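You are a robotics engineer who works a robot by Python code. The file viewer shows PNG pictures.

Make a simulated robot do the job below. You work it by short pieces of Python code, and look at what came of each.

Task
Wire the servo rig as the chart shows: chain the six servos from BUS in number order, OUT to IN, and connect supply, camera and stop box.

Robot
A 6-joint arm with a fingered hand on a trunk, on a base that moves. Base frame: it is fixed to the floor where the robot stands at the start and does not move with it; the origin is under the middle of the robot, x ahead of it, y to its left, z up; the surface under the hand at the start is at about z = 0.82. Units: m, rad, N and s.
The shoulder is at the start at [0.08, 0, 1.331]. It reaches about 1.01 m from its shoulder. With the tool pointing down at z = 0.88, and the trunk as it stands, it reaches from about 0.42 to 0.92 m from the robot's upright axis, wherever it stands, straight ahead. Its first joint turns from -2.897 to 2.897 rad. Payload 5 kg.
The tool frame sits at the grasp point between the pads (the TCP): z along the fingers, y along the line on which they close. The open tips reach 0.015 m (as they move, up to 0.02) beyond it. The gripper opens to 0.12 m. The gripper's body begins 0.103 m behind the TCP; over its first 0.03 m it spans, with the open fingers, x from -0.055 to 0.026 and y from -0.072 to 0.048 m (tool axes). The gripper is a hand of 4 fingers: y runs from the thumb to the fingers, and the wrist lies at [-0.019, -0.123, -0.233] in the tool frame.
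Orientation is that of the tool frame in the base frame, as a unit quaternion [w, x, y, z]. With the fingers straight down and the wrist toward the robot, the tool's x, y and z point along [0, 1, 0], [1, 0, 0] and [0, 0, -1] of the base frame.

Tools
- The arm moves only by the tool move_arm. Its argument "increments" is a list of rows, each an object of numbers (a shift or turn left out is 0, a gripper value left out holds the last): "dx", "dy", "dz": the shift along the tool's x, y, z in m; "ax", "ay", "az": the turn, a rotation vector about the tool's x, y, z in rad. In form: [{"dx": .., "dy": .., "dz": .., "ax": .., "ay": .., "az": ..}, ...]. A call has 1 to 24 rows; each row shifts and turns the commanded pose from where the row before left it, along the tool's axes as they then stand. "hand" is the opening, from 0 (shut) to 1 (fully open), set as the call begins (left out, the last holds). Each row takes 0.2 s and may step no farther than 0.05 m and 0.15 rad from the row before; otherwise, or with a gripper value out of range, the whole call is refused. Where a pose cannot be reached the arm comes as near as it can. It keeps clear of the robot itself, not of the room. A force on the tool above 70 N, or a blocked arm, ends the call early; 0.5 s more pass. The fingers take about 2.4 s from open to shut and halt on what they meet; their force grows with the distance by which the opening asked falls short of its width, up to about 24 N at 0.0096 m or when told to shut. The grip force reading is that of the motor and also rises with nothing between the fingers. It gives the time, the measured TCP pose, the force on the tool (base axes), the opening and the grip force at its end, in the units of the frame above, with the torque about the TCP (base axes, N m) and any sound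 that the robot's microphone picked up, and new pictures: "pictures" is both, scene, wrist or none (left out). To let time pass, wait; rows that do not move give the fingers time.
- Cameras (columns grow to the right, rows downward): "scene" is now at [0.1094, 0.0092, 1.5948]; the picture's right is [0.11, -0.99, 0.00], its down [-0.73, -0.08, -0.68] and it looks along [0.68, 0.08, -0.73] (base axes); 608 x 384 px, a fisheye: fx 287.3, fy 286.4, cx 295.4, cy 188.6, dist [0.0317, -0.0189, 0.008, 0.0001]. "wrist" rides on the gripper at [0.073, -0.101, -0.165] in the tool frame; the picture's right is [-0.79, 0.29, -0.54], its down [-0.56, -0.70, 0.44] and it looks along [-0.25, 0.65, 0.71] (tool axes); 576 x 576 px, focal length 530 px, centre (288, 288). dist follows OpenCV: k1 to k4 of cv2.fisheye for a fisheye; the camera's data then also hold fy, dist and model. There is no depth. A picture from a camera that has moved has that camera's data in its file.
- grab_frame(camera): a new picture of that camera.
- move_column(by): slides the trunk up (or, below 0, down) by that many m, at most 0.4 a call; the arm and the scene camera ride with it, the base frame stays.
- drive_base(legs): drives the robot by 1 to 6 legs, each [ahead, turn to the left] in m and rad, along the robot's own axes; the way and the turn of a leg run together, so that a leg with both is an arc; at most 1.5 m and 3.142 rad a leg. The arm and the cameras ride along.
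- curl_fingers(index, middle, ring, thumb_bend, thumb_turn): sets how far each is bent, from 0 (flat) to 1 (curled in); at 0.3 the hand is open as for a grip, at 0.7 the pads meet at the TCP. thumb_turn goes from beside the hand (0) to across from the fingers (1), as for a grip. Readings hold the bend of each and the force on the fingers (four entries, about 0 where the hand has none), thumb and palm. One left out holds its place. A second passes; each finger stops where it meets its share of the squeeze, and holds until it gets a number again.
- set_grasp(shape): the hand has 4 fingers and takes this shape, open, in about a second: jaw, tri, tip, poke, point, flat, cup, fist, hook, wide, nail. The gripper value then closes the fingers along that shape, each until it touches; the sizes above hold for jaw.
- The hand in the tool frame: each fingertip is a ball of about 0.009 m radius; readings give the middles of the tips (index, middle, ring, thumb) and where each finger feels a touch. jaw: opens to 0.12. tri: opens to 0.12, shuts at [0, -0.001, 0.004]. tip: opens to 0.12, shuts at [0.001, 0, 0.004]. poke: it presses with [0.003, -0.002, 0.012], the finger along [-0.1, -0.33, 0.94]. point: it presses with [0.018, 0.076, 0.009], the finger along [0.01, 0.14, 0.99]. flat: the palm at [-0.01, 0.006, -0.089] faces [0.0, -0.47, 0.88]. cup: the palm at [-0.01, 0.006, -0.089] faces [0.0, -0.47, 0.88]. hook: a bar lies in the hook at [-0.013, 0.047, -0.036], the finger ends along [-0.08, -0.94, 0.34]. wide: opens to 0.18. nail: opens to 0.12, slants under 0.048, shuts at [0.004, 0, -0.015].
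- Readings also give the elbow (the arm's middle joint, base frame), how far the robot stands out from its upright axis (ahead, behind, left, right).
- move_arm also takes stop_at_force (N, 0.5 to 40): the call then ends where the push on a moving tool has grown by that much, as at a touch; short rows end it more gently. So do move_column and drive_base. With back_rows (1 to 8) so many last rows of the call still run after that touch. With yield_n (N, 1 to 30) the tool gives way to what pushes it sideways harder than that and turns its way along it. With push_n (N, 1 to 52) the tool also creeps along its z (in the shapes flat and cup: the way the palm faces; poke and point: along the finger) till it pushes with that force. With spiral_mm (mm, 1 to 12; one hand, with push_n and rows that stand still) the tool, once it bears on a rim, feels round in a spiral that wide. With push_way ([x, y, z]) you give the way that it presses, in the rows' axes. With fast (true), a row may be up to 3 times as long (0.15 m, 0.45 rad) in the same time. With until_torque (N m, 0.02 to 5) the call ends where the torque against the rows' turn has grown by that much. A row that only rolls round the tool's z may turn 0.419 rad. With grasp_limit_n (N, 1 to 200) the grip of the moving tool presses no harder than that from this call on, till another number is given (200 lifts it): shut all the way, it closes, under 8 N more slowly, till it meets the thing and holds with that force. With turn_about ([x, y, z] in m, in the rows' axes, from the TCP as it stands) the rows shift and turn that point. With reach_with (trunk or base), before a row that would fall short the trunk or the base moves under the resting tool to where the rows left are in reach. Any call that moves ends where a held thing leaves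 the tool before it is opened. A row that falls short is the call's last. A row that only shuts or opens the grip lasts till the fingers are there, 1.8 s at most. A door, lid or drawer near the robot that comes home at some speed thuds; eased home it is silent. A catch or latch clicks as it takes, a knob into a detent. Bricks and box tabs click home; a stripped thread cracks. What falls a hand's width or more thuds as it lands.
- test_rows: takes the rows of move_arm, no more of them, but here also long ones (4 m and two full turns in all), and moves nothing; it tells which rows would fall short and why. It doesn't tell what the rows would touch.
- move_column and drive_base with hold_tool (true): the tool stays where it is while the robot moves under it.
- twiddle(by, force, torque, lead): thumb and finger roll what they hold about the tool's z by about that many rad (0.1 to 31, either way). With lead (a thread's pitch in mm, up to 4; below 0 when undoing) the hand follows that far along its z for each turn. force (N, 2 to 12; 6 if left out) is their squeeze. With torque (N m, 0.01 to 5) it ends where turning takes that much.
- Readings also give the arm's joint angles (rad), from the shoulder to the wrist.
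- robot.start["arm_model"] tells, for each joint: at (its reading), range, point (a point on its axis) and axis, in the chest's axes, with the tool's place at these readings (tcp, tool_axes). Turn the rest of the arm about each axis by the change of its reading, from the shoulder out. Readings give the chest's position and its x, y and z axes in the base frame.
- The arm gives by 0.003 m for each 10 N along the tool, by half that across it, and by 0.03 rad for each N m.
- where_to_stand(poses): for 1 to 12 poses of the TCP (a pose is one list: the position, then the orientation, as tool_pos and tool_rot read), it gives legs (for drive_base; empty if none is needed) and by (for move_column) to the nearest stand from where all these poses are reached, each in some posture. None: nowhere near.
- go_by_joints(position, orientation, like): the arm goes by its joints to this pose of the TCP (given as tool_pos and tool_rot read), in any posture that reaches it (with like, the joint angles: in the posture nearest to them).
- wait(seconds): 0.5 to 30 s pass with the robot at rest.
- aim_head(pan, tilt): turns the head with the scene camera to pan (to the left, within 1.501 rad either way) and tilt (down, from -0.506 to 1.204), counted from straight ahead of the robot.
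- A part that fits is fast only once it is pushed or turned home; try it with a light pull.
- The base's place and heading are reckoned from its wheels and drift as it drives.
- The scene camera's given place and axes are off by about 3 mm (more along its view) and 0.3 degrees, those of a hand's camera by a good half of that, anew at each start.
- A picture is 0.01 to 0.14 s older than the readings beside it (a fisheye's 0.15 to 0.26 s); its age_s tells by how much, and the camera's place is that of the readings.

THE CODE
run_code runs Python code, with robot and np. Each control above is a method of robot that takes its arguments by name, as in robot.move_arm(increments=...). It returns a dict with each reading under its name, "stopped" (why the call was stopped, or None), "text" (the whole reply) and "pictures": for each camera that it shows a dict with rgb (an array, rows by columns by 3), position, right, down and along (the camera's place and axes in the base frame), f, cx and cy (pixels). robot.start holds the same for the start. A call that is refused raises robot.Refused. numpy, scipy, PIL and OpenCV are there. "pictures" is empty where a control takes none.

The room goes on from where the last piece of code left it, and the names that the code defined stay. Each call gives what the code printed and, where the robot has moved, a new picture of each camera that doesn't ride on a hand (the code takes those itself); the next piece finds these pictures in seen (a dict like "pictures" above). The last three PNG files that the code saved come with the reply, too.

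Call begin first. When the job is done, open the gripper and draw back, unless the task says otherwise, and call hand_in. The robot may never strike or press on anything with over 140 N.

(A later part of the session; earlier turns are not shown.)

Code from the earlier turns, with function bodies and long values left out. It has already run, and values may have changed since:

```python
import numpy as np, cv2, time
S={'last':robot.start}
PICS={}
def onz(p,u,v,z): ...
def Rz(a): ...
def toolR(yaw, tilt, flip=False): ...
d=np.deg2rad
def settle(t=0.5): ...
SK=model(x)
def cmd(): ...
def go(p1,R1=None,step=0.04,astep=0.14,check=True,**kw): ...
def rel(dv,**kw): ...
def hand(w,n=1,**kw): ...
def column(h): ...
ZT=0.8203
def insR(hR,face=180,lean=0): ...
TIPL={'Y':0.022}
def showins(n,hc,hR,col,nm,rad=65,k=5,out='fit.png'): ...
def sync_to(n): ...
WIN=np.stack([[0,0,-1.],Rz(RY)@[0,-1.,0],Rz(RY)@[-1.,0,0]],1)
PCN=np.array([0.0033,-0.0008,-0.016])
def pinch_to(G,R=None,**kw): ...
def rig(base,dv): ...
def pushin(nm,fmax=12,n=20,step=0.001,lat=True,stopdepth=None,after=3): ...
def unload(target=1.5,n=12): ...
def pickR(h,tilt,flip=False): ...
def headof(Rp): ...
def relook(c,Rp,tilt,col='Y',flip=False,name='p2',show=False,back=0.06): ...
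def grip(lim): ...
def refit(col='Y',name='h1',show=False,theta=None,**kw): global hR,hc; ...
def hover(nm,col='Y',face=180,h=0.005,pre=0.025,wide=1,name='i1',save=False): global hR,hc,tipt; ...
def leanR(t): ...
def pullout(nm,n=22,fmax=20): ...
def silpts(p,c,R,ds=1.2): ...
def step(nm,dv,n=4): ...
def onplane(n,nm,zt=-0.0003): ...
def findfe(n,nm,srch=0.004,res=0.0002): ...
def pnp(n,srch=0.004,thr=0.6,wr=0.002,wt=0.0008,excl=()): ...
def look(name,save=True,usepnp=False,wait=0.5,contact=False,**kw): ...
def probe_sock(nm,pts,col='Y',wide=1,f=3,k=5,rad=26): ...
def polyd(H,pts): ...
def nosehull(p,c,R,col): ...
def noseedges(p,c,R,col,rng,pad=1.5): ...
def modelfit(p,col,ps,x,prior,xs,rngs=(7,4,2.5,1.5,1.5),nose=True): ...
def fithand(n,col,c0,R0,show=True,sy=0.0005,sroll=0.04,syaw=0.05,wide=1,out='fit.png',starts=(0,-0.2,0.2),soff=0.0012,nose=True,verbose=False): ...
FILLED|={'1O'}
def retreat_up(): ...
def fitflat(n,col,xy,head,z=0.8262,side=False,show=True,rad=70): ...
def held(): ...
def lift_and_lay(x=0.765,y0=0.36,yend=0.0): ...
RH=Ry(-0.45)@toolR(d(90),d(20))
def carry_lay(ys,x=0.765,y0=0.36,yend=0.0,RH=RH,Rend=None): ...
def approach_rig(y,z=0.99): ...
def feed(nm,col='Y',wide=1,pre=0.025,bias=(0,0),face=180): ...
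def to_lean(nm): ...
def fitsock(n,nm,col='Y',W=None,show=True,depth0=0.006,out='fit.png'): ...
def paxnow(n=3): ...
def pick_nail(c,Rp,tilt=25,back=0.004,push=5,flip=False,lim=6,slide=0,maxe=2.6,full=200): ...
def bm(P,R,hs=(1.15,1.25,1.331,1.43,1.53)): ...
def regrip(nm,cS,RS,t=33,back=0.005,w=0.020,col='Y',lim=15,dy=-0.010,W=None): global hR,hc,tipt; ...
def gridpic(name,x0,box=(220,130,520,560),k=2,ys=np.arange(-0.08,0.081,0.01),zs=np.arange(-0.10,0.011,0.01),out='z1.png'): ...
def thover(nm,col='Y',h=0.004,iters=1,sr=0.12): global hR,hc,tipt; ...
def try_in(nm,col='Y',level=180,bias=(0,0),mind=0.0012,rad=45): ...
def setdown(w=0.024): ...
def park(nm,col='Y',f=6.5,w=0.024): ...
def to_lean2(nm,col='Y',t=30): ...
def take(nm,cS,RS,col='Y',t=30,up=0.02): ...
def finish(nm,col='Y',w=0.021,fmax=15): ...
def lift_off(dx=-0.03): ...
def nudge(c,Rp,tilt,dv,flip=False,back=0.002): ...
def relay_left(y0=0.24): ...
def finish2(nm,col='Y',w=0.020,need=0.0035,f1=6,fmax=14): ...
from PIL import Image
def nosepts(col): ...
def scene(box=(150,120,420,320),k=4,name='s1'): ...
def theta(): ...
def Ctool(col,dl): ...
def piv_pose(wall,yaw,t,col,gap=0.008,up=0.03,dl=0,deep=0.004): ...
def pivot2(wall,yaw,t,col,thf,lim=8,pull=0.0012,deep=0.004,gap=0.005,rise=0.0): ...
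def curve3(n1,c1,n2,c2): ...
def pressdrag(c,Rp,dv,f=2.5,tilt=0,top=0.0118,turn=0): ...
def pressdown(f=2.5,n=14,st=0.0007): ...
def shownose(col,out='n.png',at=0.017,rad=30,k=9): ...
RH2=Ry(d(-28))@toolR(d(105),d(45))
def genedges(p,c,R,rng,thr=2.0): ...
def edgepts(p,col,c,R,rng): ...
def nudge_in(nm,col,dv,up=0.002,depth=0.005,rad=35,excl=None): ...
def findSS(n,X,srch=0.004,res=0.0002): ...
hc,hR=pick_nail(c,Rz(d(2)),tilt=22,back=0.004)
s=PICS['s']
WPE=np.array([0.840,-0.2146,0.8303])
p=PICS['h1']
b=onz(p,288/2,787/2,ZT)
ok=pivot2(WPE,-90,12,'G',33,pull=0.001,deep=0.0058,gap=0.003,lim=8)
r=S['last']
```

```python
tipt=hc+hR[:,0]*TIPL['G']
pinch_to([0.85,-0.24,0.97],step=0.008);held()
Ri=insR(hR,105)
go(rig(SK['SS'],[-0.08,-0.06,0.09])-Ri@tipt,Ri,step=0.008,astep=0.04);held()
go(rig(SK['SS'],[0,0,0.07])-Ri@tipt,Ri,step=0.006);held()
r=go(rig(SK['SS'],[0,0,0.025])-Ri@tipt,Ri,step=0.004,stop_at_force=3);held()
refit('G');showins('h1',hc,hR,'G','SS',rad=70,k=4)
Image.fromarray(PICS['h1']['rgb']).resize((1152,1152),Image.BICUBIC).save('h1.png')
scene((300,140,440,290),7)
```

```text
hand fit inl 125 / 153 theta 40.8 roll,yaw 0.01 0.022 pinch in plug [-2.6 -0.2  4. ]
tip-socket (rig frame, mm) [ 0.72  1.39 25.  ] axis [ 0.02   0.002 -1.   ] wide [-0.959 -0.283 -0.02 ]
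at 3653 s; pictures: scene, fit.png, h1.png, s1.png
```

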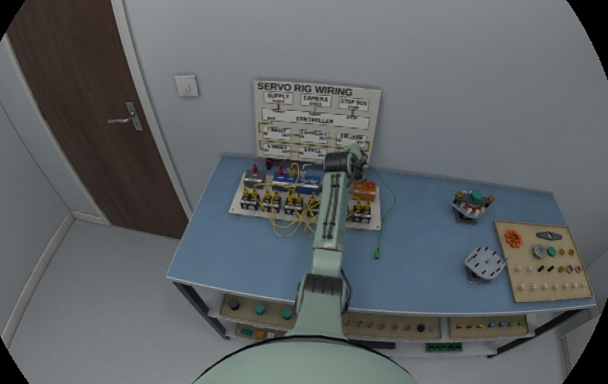

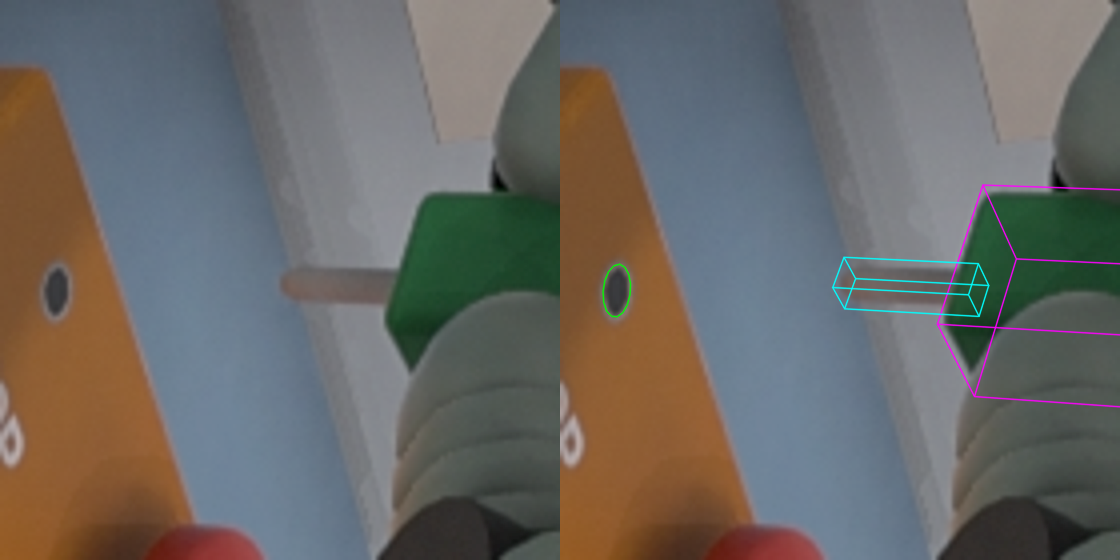

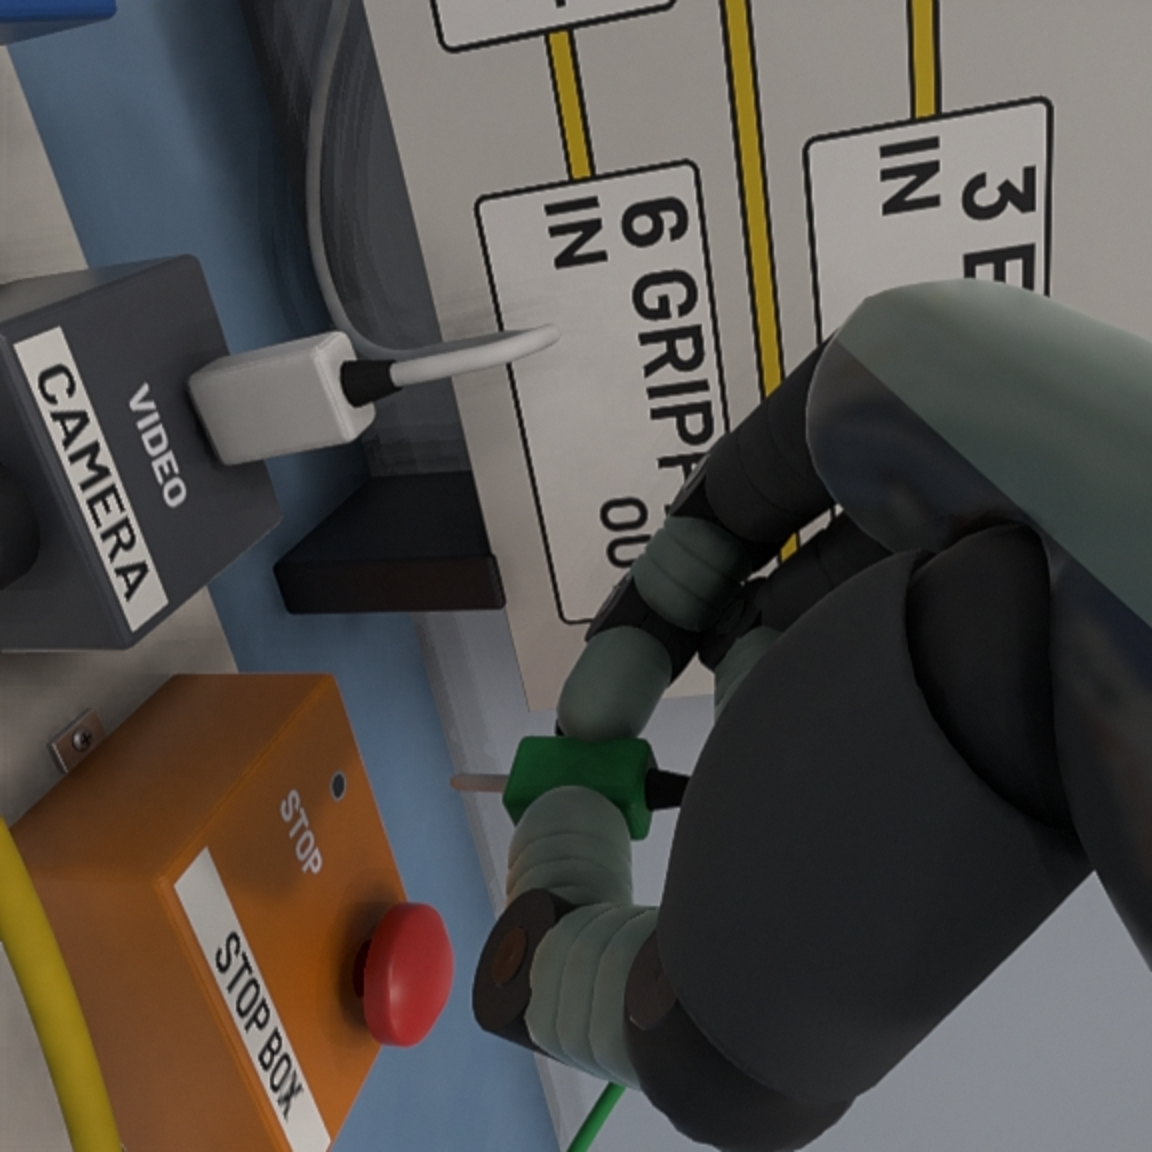

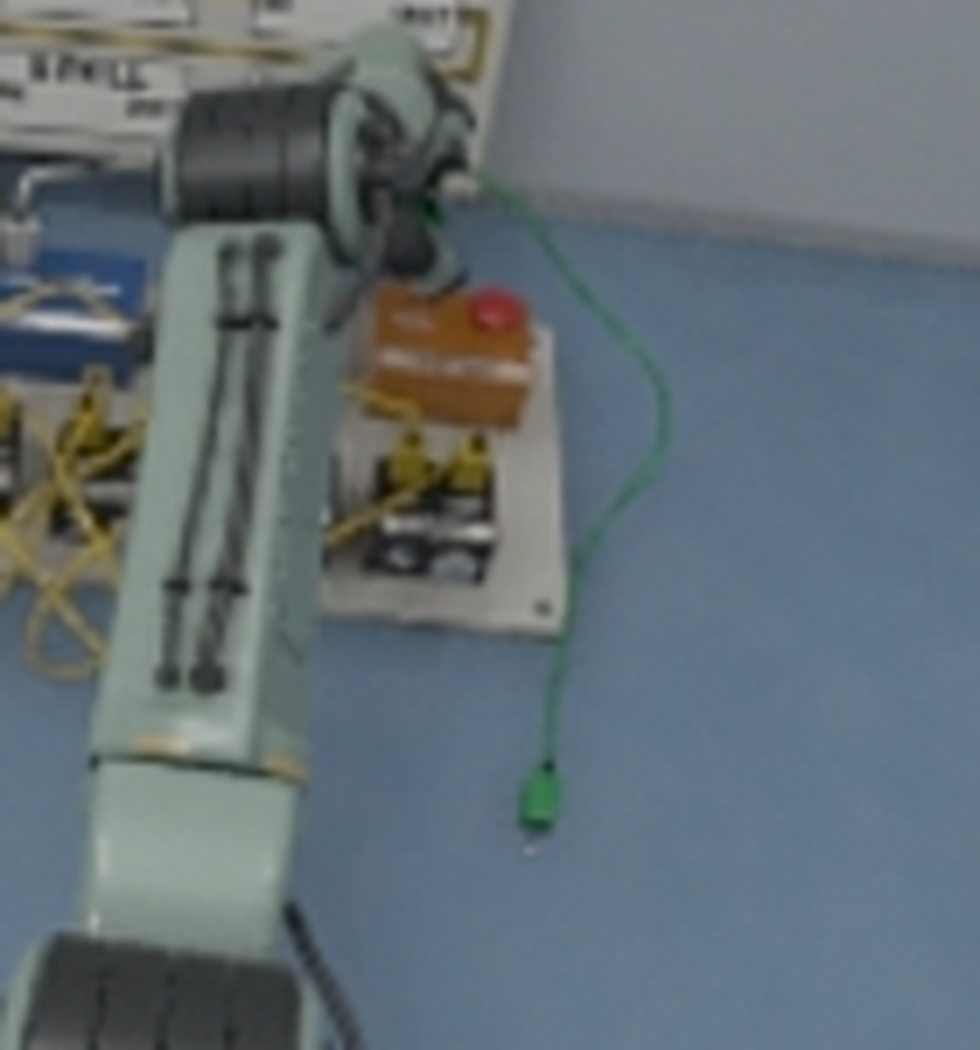

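```python
hover('SS','G',face=100,h=0.004,pre=0.016)
print(findSS('i1',SK['SS']))
scene((335,160,395,215),16)
```

```text
hand fit inl 108 / 151 theta 40.6 roll,yaw 0.016 0.017 pinch in plug [-2.5 -0.   4.2]
tip-socket (rig frame, mm) [-0.75 -1.29  3.86] axis [-0.006 -0.002 -1.   ] wide [-0.986 -0.167  0.006]
(array([ 1.003 , -0.1407,  0.8722]), np.float32(0.0029949))
at 3655 s; pictures: scene, z1.png, s1.png
```

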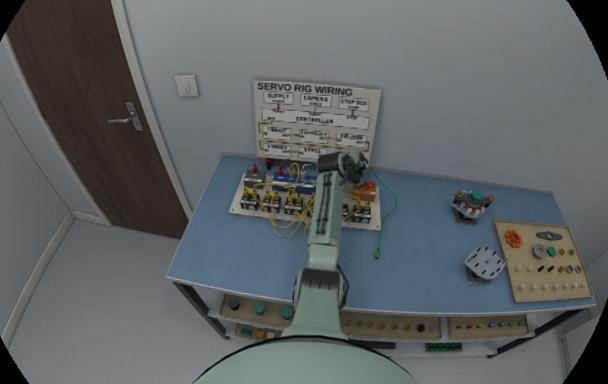

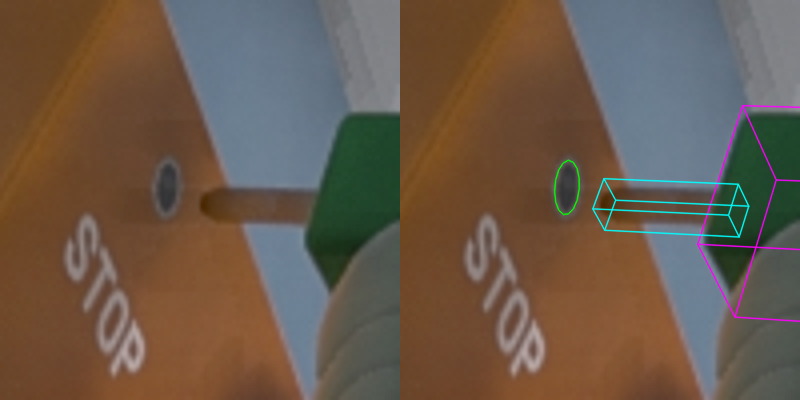

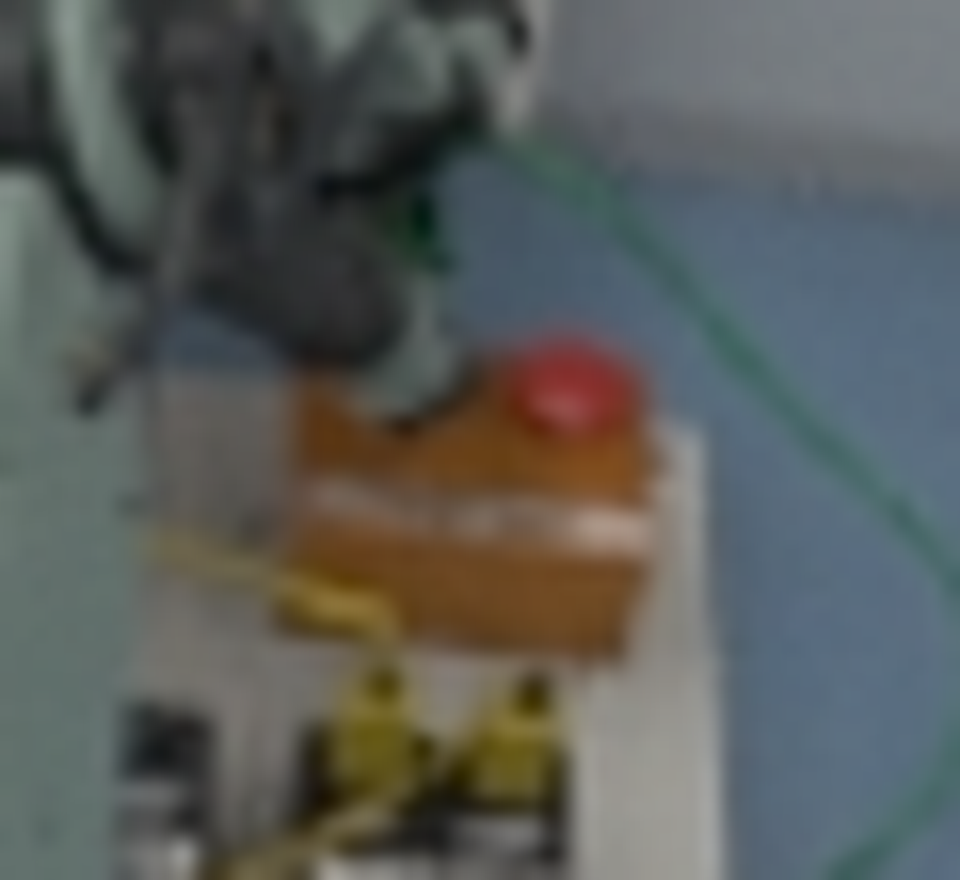

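```python
tipt=hc+hR[:,0]*TIPL['G'];Ri=insR(hR,100)
go(rig(SK['SS'],[0,0,0.003])-Ri@tipt,Ri,step=0.001,free=False)
look('i1',usepnp=True,save=False);sync_to('i1');showins('i1',hc,hR,'G','SS',rad=35,k=6,out='z0.png')
ok=try_in('SS','G',level=100,rad=35);print(ok)
```

```text
tip-socket (rig frame, mm) [0.38 0.   3.07] axis [ 0.    -0.001 -1.   ] wide [-0.984 -0.176 -0.   ]
t 3660.7 pos [1.0071, -0.1473, 0.8887] F [-2.4, 0.3, -0.1] M [-0.03, 0.04, 0.03] w 0.0083 ff [20.3, 0.0, 0.0, 0.0, 21.8, 0.1] stopped stopped in row 18: the force on the tool changed by as much as was asked; the commanded pose now lies on the row's line, as far along as the tool got
tip [-0.3  0.5 -4.4] F [-2.4, 0.3, -0.1] None ff [20.3, 0.0, 0.0, 0.0, 21.8, 0.1] w 0.0083 stop True
tip-socket (rig frame, mm) [-0.04  0.33 -4.23] axis [ 0.    -0.001 -1.   ] wide [-0.984 -0.176 -0.   ]
[-0.66, 0.06, 0.84]
True
at 3662 s; pictures: scene, z0.png, z1.png
```

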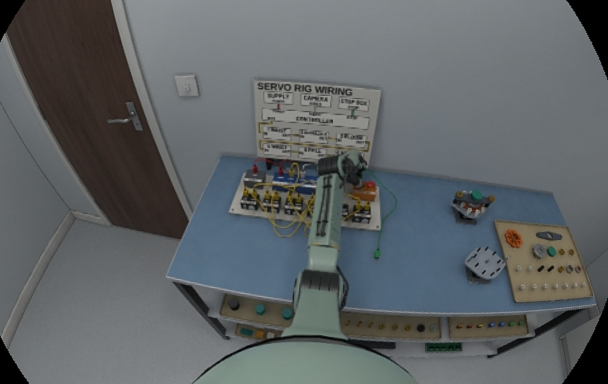

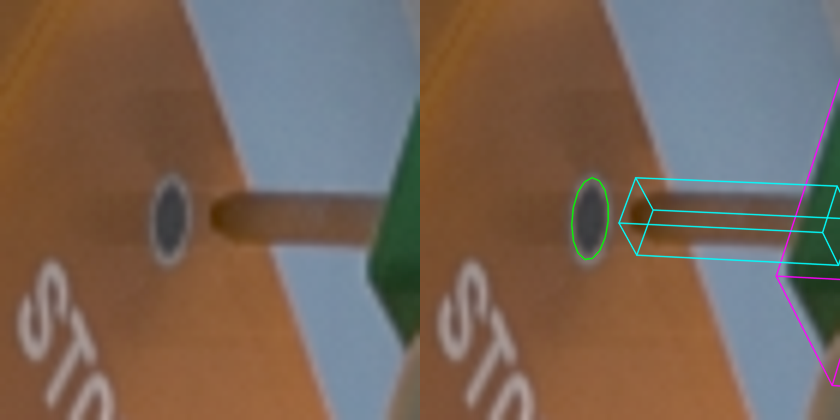

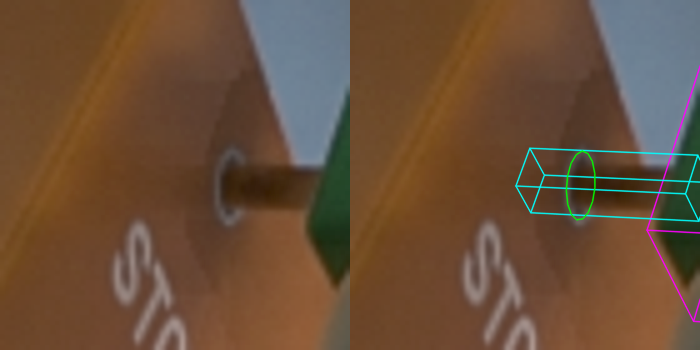

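```python
pushin('SS',fmax=5,n=8,stopdepth=0.009)
scene((335,160,395,215),16)
look('i2',usepnp=True,contact=True,save=False)
Image.fromarray(PICS['i2']['rgb']).resize((1152,1152),Image.BICUBIC).save('h1.png')
```

```text
-4.2:(-0.6 -0.1 2.2) | -6.5:(-1.3 -0.2 2.5) | -6.5:(-1.3 0.1 2.1) | -8.5:(-0.3 -0.3 2.4) | -8.9:(-0.2 -0.1 3.7) | -8.1:(-0.6 -0.8 5.1)
ff [22.5, 0.0, 0.0, 0.1, 22.6, 0.0] stopped None snap False
at 3668 s; pictures: scene, s1.png, h1.png
```

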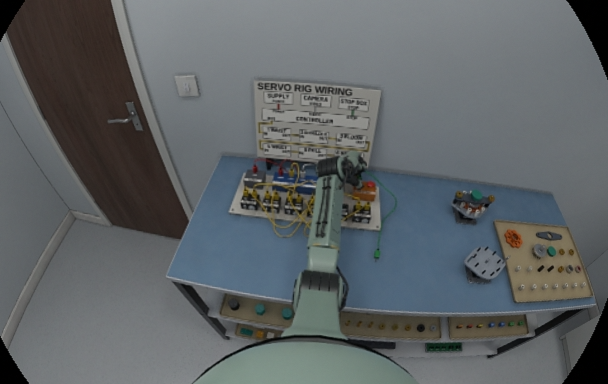

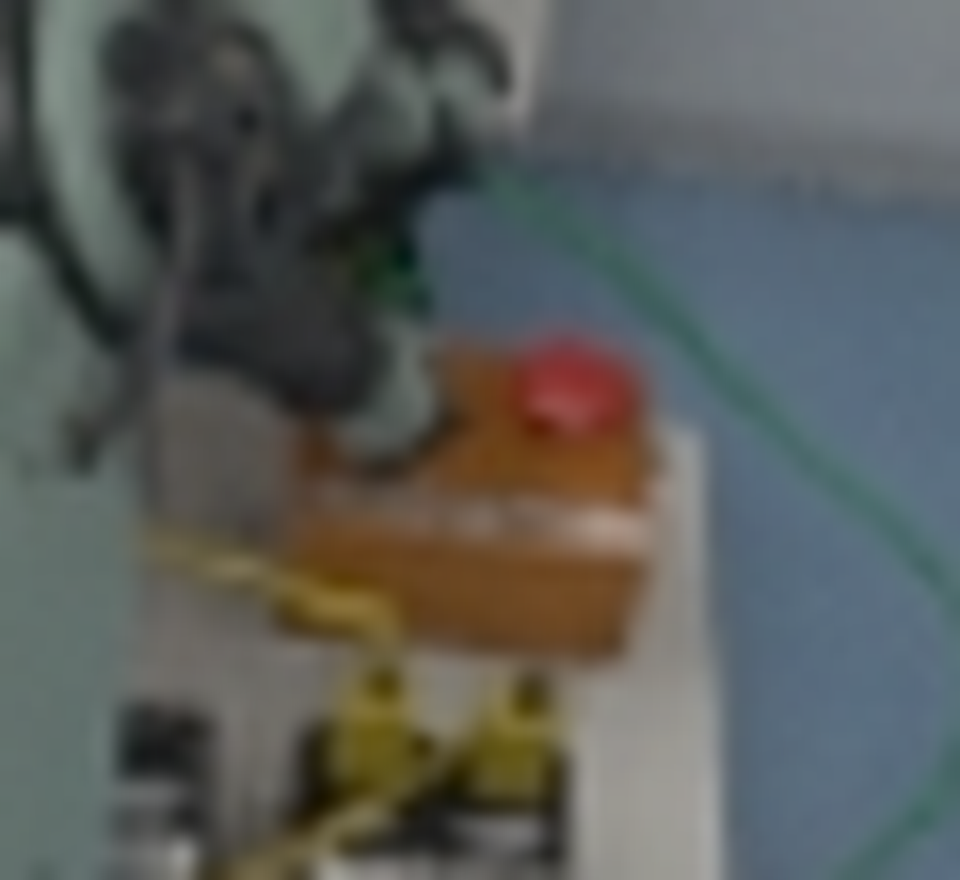

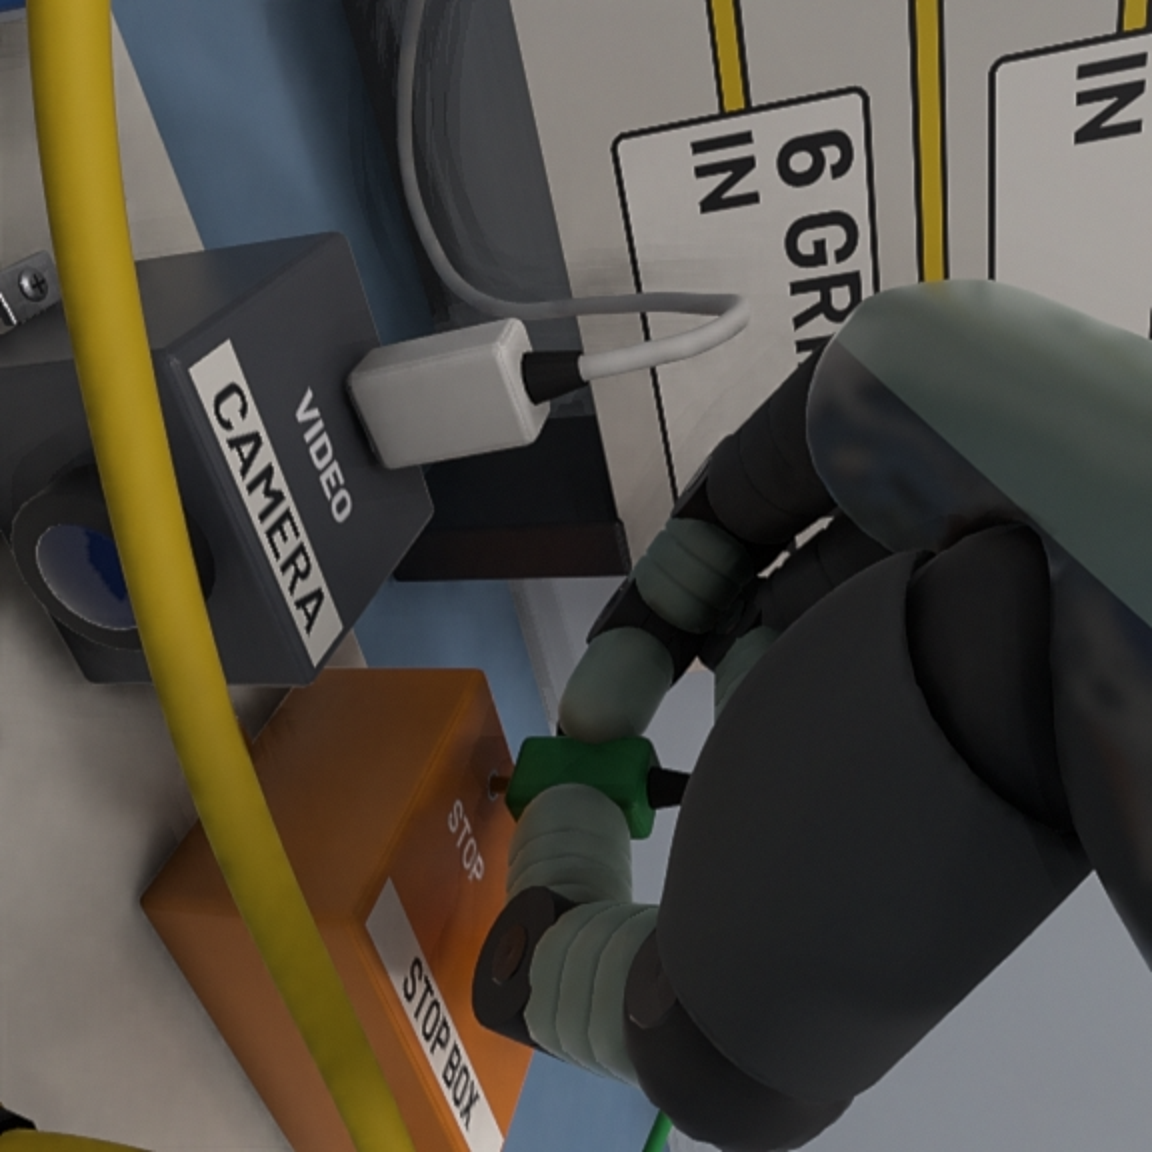

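```python
ok=pushin('SS',fmax=13,n=18,after=4)
if ok:
    FILLED.add('SS');unload();hand(0.021,4)
    R=cmd()[1]
    r=rel(-0.012*R[:,2]+[0,0,0.008],step=0.003,stop_at_force=3)
    r=rel(-0.015*R[:,2]+[-0.002,0,0.025],step=0.005,stop_at_force=3)
    look('r1',usepnp=True,save=False);sync_to('r1');fitsock('r1','SS','G',W=Rz(d(-80))@WIN,depth0=0.013)
    Image.fromarray(PICS['r1']['rgb']).resize((1152,1152),Image.BICUBIC).save('h1.png')
```

```text
-9.2:(-0.5 0.2 5.9) | -9.5:(0.5 -0.4 6.3) | -10.3:(0.1 -0.6 7.4) | -10.6:(-0.7 0.3 7.8) | -10.4:(-0.5 0.2 9.0) | -10.4:(-1.0 0.6 8.6) | -13.6:(-0.6 -0.6 6.8)heard: snap | -14.4:(-0.4 -0.5 7.1) | -14.8:(-0.2 -0.0 8.4) | -14.8:(0.7 -1.0 9.3) | -14.9:(-0.0 -0.5 10.4)
ff [23.5, 0.1, 0.0, 0.1, 23.3, 0.0] stopped None snap True
t 3678.9 pos [1.0069, -0.1477, 0.8783] F [-1.5, 0.8, 8.5] M [0.06, 0.05, 0.03] w 0.0084 ff [23.0, 0.0, 0.1, 0.1, 24.0, 0.1] stopped None
in socket SS depth mm 13.7 axis [-0.021  0.026 -0.999] inl 124 144
at 3689 s; pictures: scene, fit.png, h1.png
```

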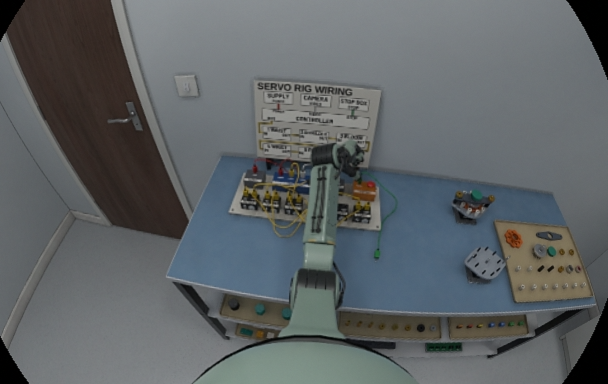

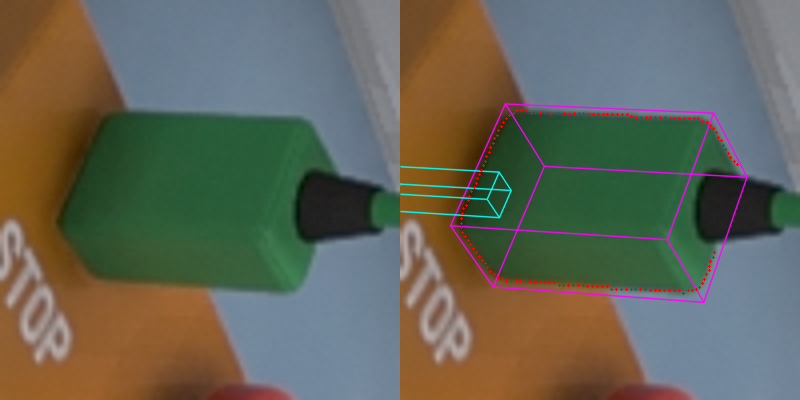

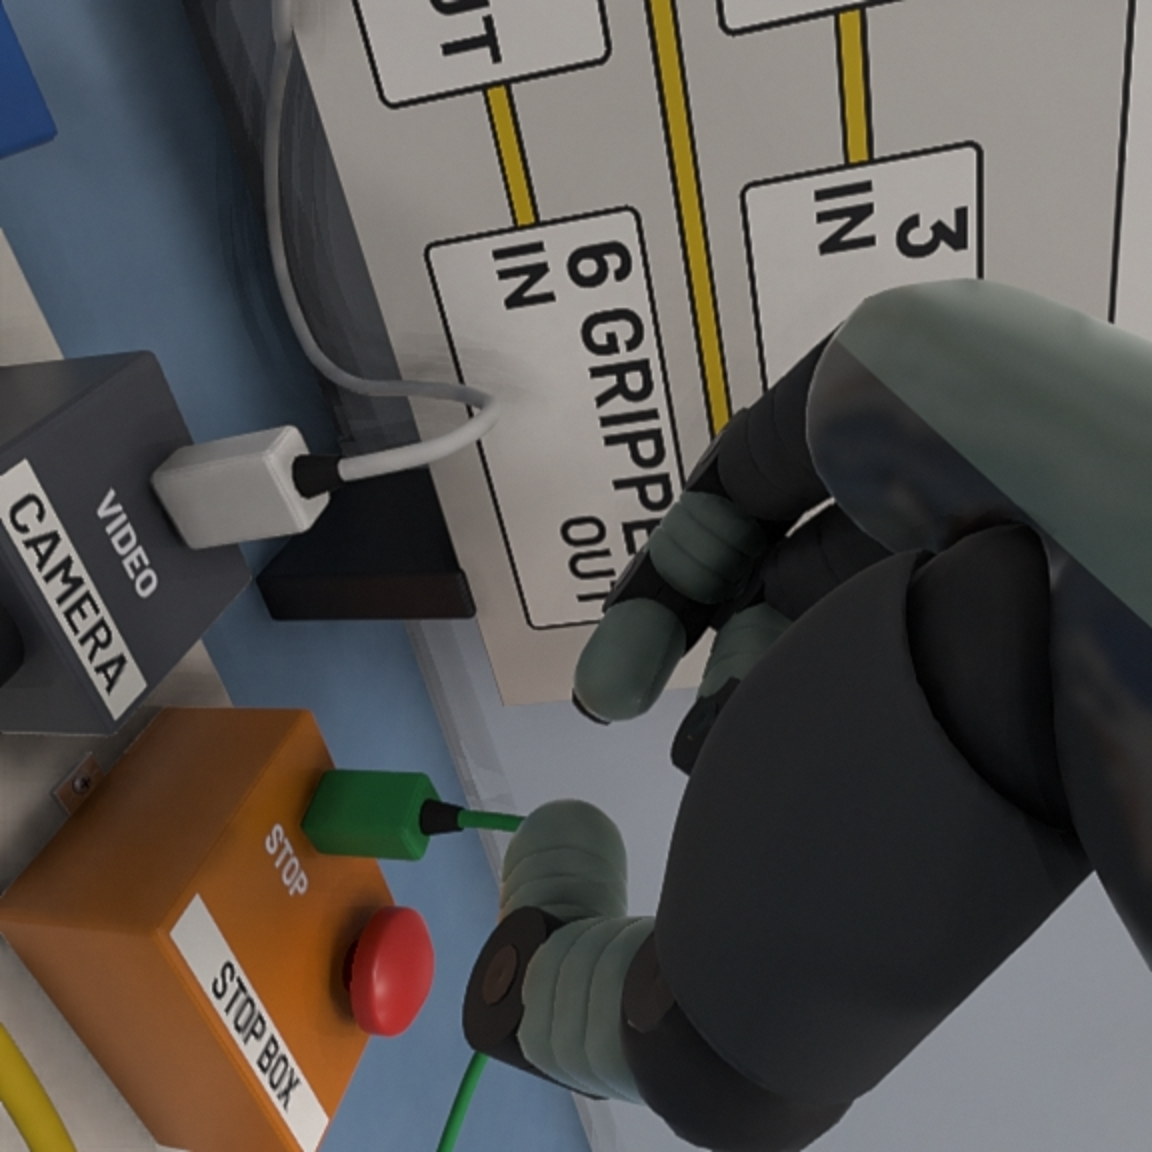

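```python
S['pc']=PCN.copy()
r=rel([-0.03,0.0,0.07],step=0.008,stop_at_force=3)
pinch_to([0.82,-0.18,1.03],toolR(d(120),d(-5)),step=0.015,astep=0.06)
column(1.47);hand(0.026,3)
pinch_to([0.765,-0.225,0.92],toolR(d(150),d(5)),step=0.012,astep=0.06)
look('a1',usepnp=True);sync_to('a1')
Image.fromarray(PICS['a1']['rgb']).resize((1152,1152),Image.BICUBIC).save('a1.png')
c,Rp,_=fitflat('a1','G',np.array([0.73,-0.21]),d(170),rad=70)
for t in (14,20): R=pickR(headof(Rp),t);print(t,bm(c-R@PCN,R,hs=(1.35,1.40,1.44,1.47,1.5,1.53)))
```

```text
flat [ 0.7413 -0.1961  0.8262] 166.1 inl 110 157
14 [ 0.05  0.2   0.37 -1.   -1.   -1.  ]
20 [ 0.05  0.26 -1.   -1.   -1.   -1.  ]
at 3702 s; pictures: scene, a1.png, fit.png
```

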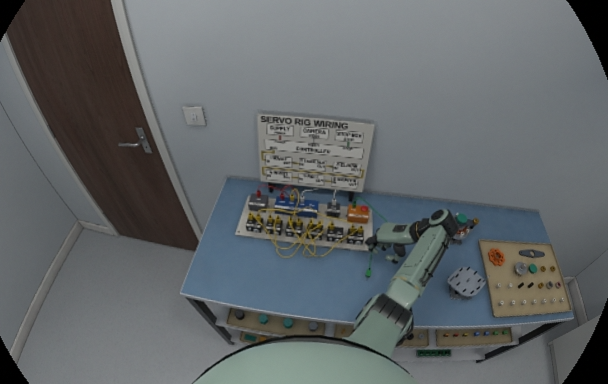

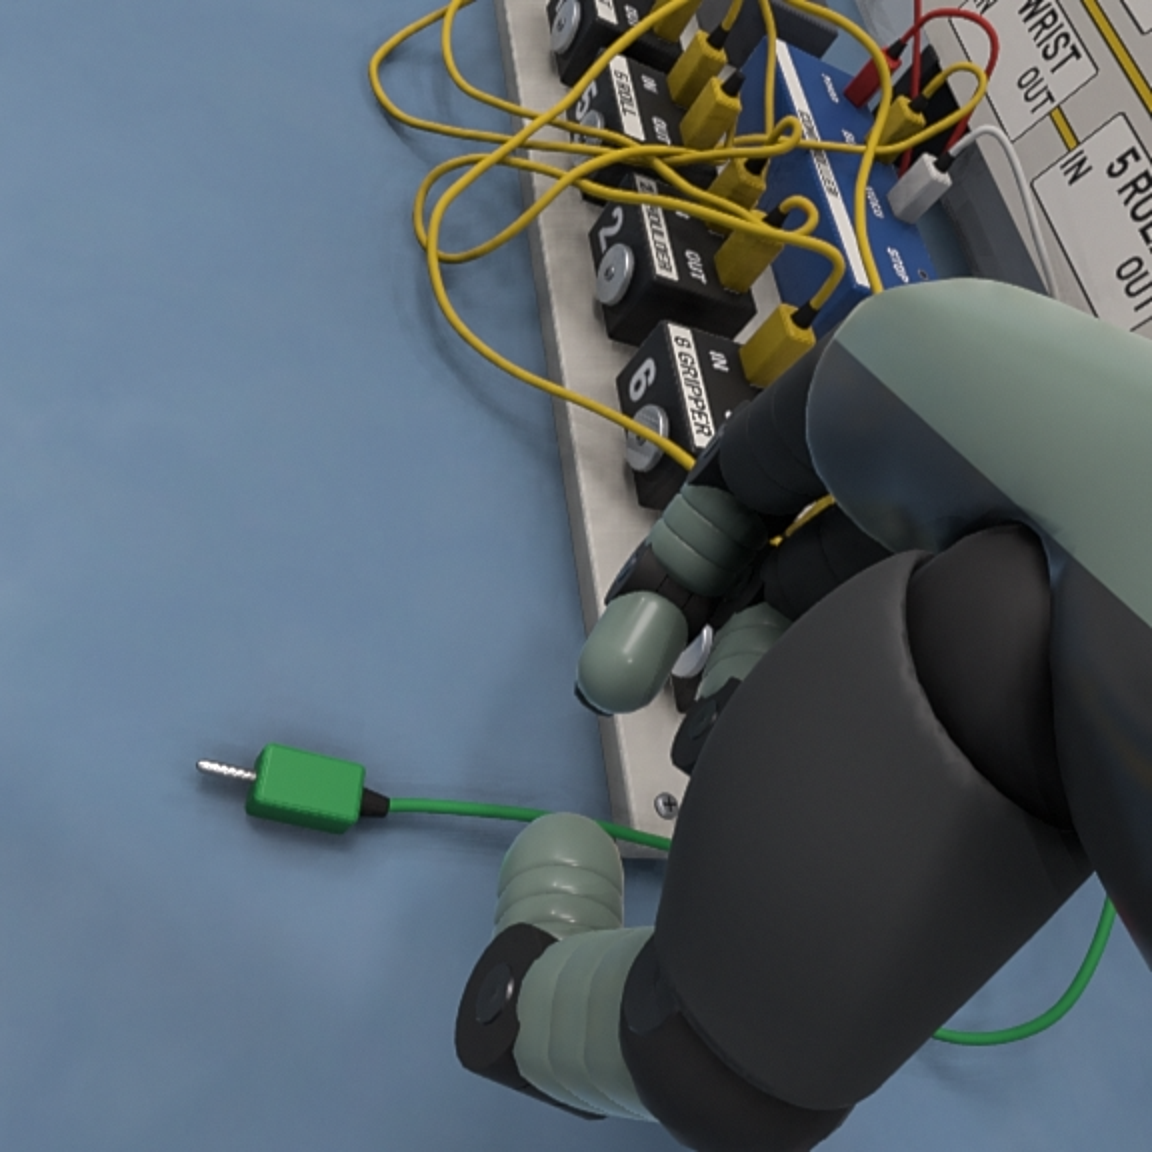

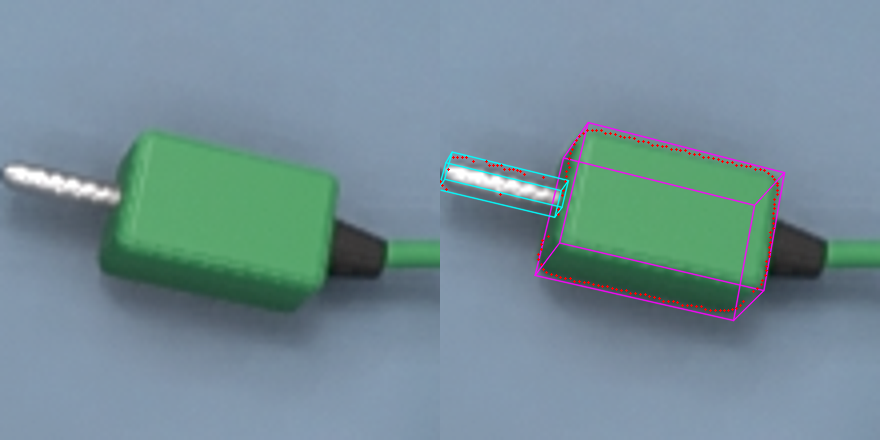

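```python
column(1.41)
c,Rp=relook(c,Rp,14,col='G',show=False,back=0.02)
hc,hR=pick_nail(c,Rp,tilt=18,back=0.0045);S['off']=0.0035
pinch_to([0.755,-0.21,0.875],toolR(d(150),d(12)),step=0.008,astep=0.05);held()
refit('G',show=True)
```

```text
flat [ 0.7408 -0.1964  0.8262] 167.6 inl 140 210
t 3709.7 pos [0.7434, -0.1948, 0.8134] F [0.6, -0.6, -0.4] M [-0.04, 0.02, -0.01] w 0.0261 ff [0.3, 0.0, 0.0, 0.1, 0.7, 0.1] stopped stopped in row 11: the force on the tool changed by as much as was asked; the commanded pose now lies on the row's line, as far along as the tool got
touch at [-0.3  1.2 -0.6] [None, None, None, [-0.0027, -0.0214, -0.0061]]
closed [-0.1 -0.5 -0.6] 0.0118 [5.7, 0.1, 0.1, 0.0, 9.7, 0.0]
lifted 0.0101 [9.3, 0.1, 0.0, 0.0, 9.0, 0.0] [[0.0039, 0.0054, -0.0134], None, None, [0.0054, -0.0101, -0.0157]]
hand fit inl 154 / 207 theta 69.4 roll,yaw -0.026 -0.033 pinch in plug [-3.6  0.   2.6]
at 3717 s; pictures: scene, fit.png
```

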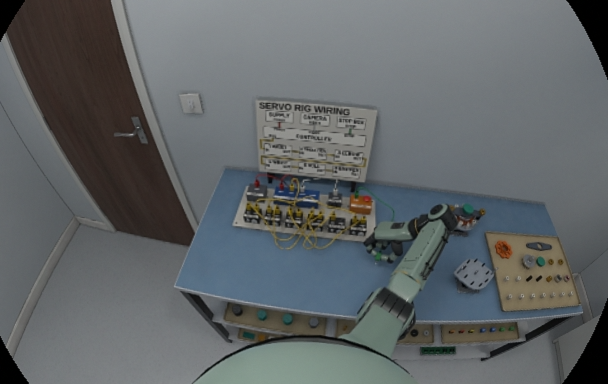

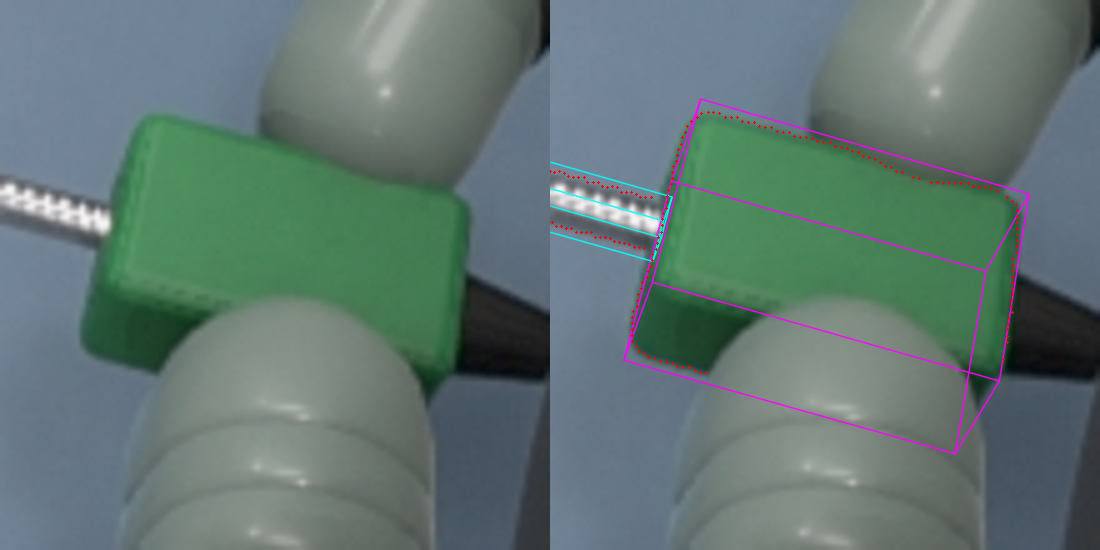

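```python
pinch_to([0.79,-0.255,0.92],toolR(d(115),d(0)),step=0.008,astep=0.05);held()
column(1.331)
go(*piv_pose(WPE,-90,8,'G',gap=0.02,up=0.06),step=0.008,astep=0.04);held()
r=go(*piv_pose(WPE,-90,12,'G',gap=0.005,up=0.025),step=0.006,astep=0.04,stop_at_force=4);held()
refit('G')
Image.fromarray(PICS['h1']['rgb']).resize((1152,1152),Image.BICUBIC).save('h1.png')
ok=pivot2(WPE,-90,12,'G',42,pull=0.0008,deep=0.0062,gap=0.004,lim=8)
r=S['last'];print(ok,r['gripper_width'],r['finger forces'],r['touch'])
```

```text
hand fit inl 145 / 205 theta 70.6 roll,yaw 0.016 -0.046 pinch in plug [-3.   0.1  3.1]
-5:[ 0.3 -1.1  0.1] -10:[ 0.  -1.2  0.2] -14:[ 0.4 -0.9 -0.4] -19:[-0.2 -0.7 -0.3] -24:[ 0.1 -0.2  0.3] -29:[-0.2 -0.8 -0.6] [3.0, 0.0, 0.0, 0.0, 2.8, 0.0]
hand fit inl 131 / 170 theta 51.8 roll,yaw -0.021 -0.041 pinch in plug [-2.6  0.2  2.5]
True 0.0072 [10.1, 0.0, 0.0, 0.0, 10.2, 0.0] [[0.0022, 0.0049, -0.0106], None, None, [0.0038, -0.0109, -0.0094]]
at 3742 s; pictures: scene, h1.png, fit.png
```

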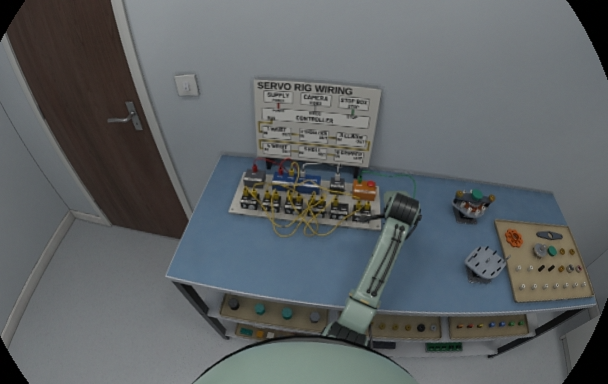

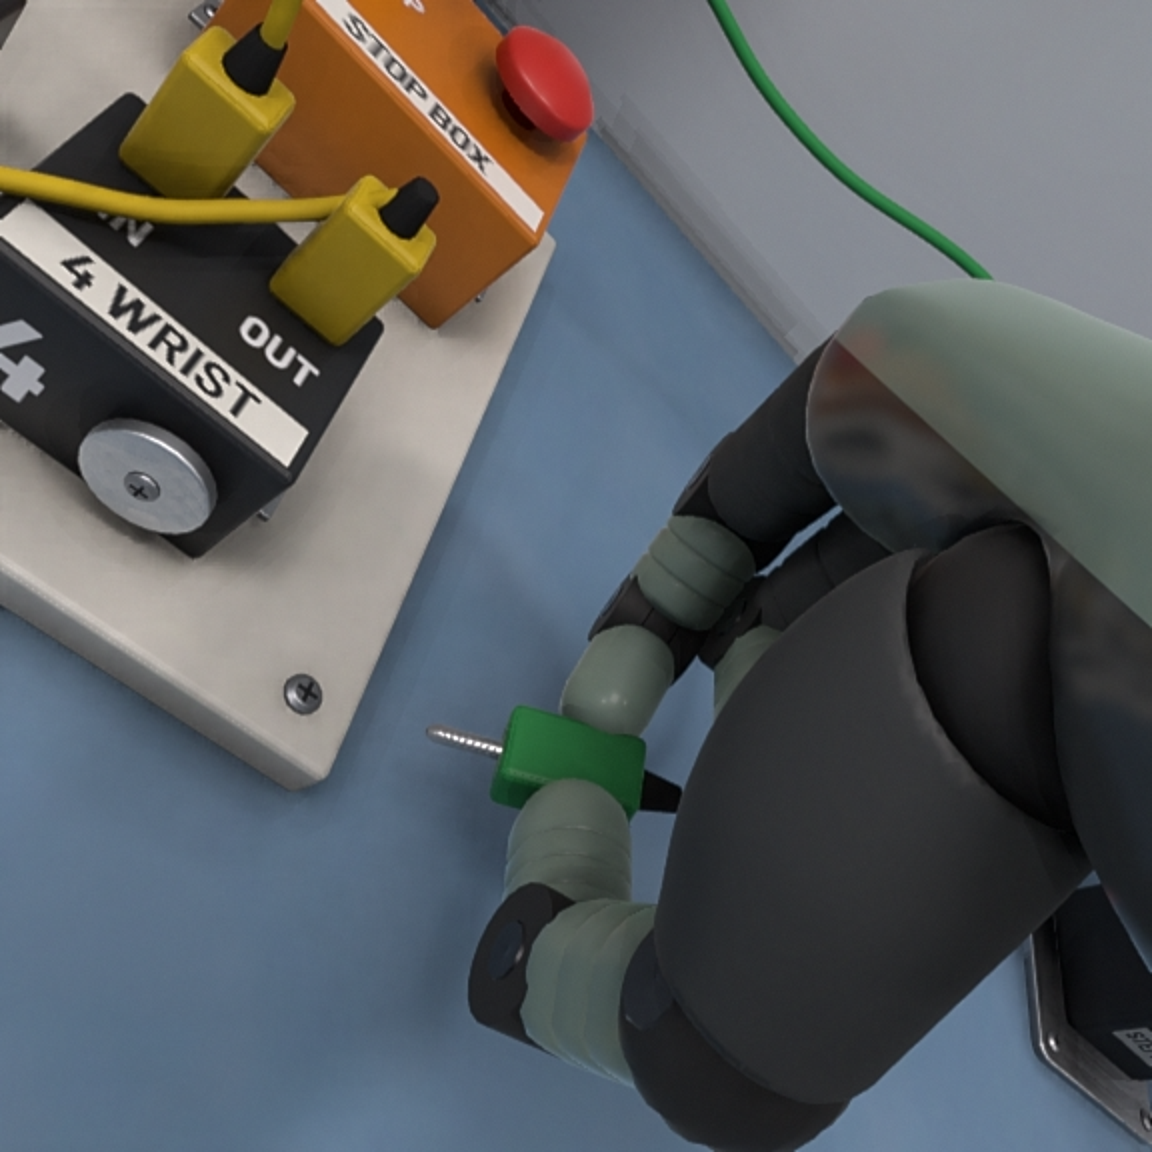

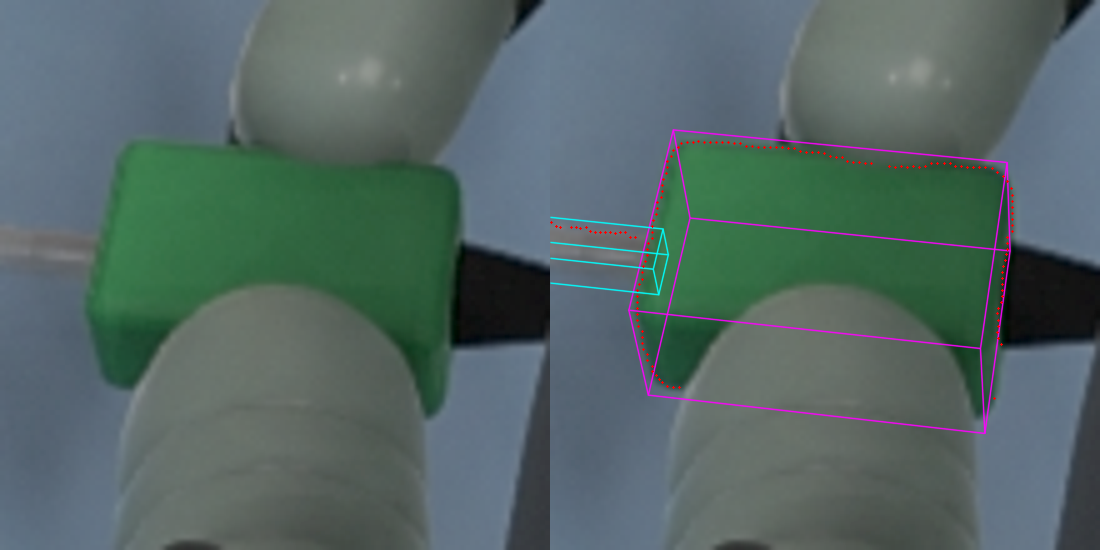

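```python
go(*piv_pose(WPE,-90,12,'G',gap=0.004,up=0.02),step=0.005,astep=0.04)
ok=pivot2(WPE,-90,12,'G',25,pull=0.001,deep=0.006,gap=0.003,lim=8)
r=S['last'];print(ok,r['gripper_width'],r['finger forces'],r['touch'])
shownose('G',at=0.02)
```

```text
-4:[-0.3 -1.1 -0.1] -9:[-0.1 -1.   0.1] -13:[-0.  -1.5  0. ] -18:[-0.1 -1.3  0.1] -22:[-0.3 -1.6  0.4] -27:[-0.  -1.6  0. ] [5.3, 0.1, 0.0, 0.0, 5.2, 0.1]
hand fit inl 101 / 143 theta 36.7 roll,yaw -0.008 -0.024 pinch in plug [-2.8 -0.   2.4]
True 0.0072 [11.1, 0.0, 0.0, 0.0, 11.1, 0.1] [[0.0013, 0.0053, -0.0101], None, None, [0.0003, -0.0102, -0.0115]]
at 3757 s; pictures: scene, fit.png, n.png
```

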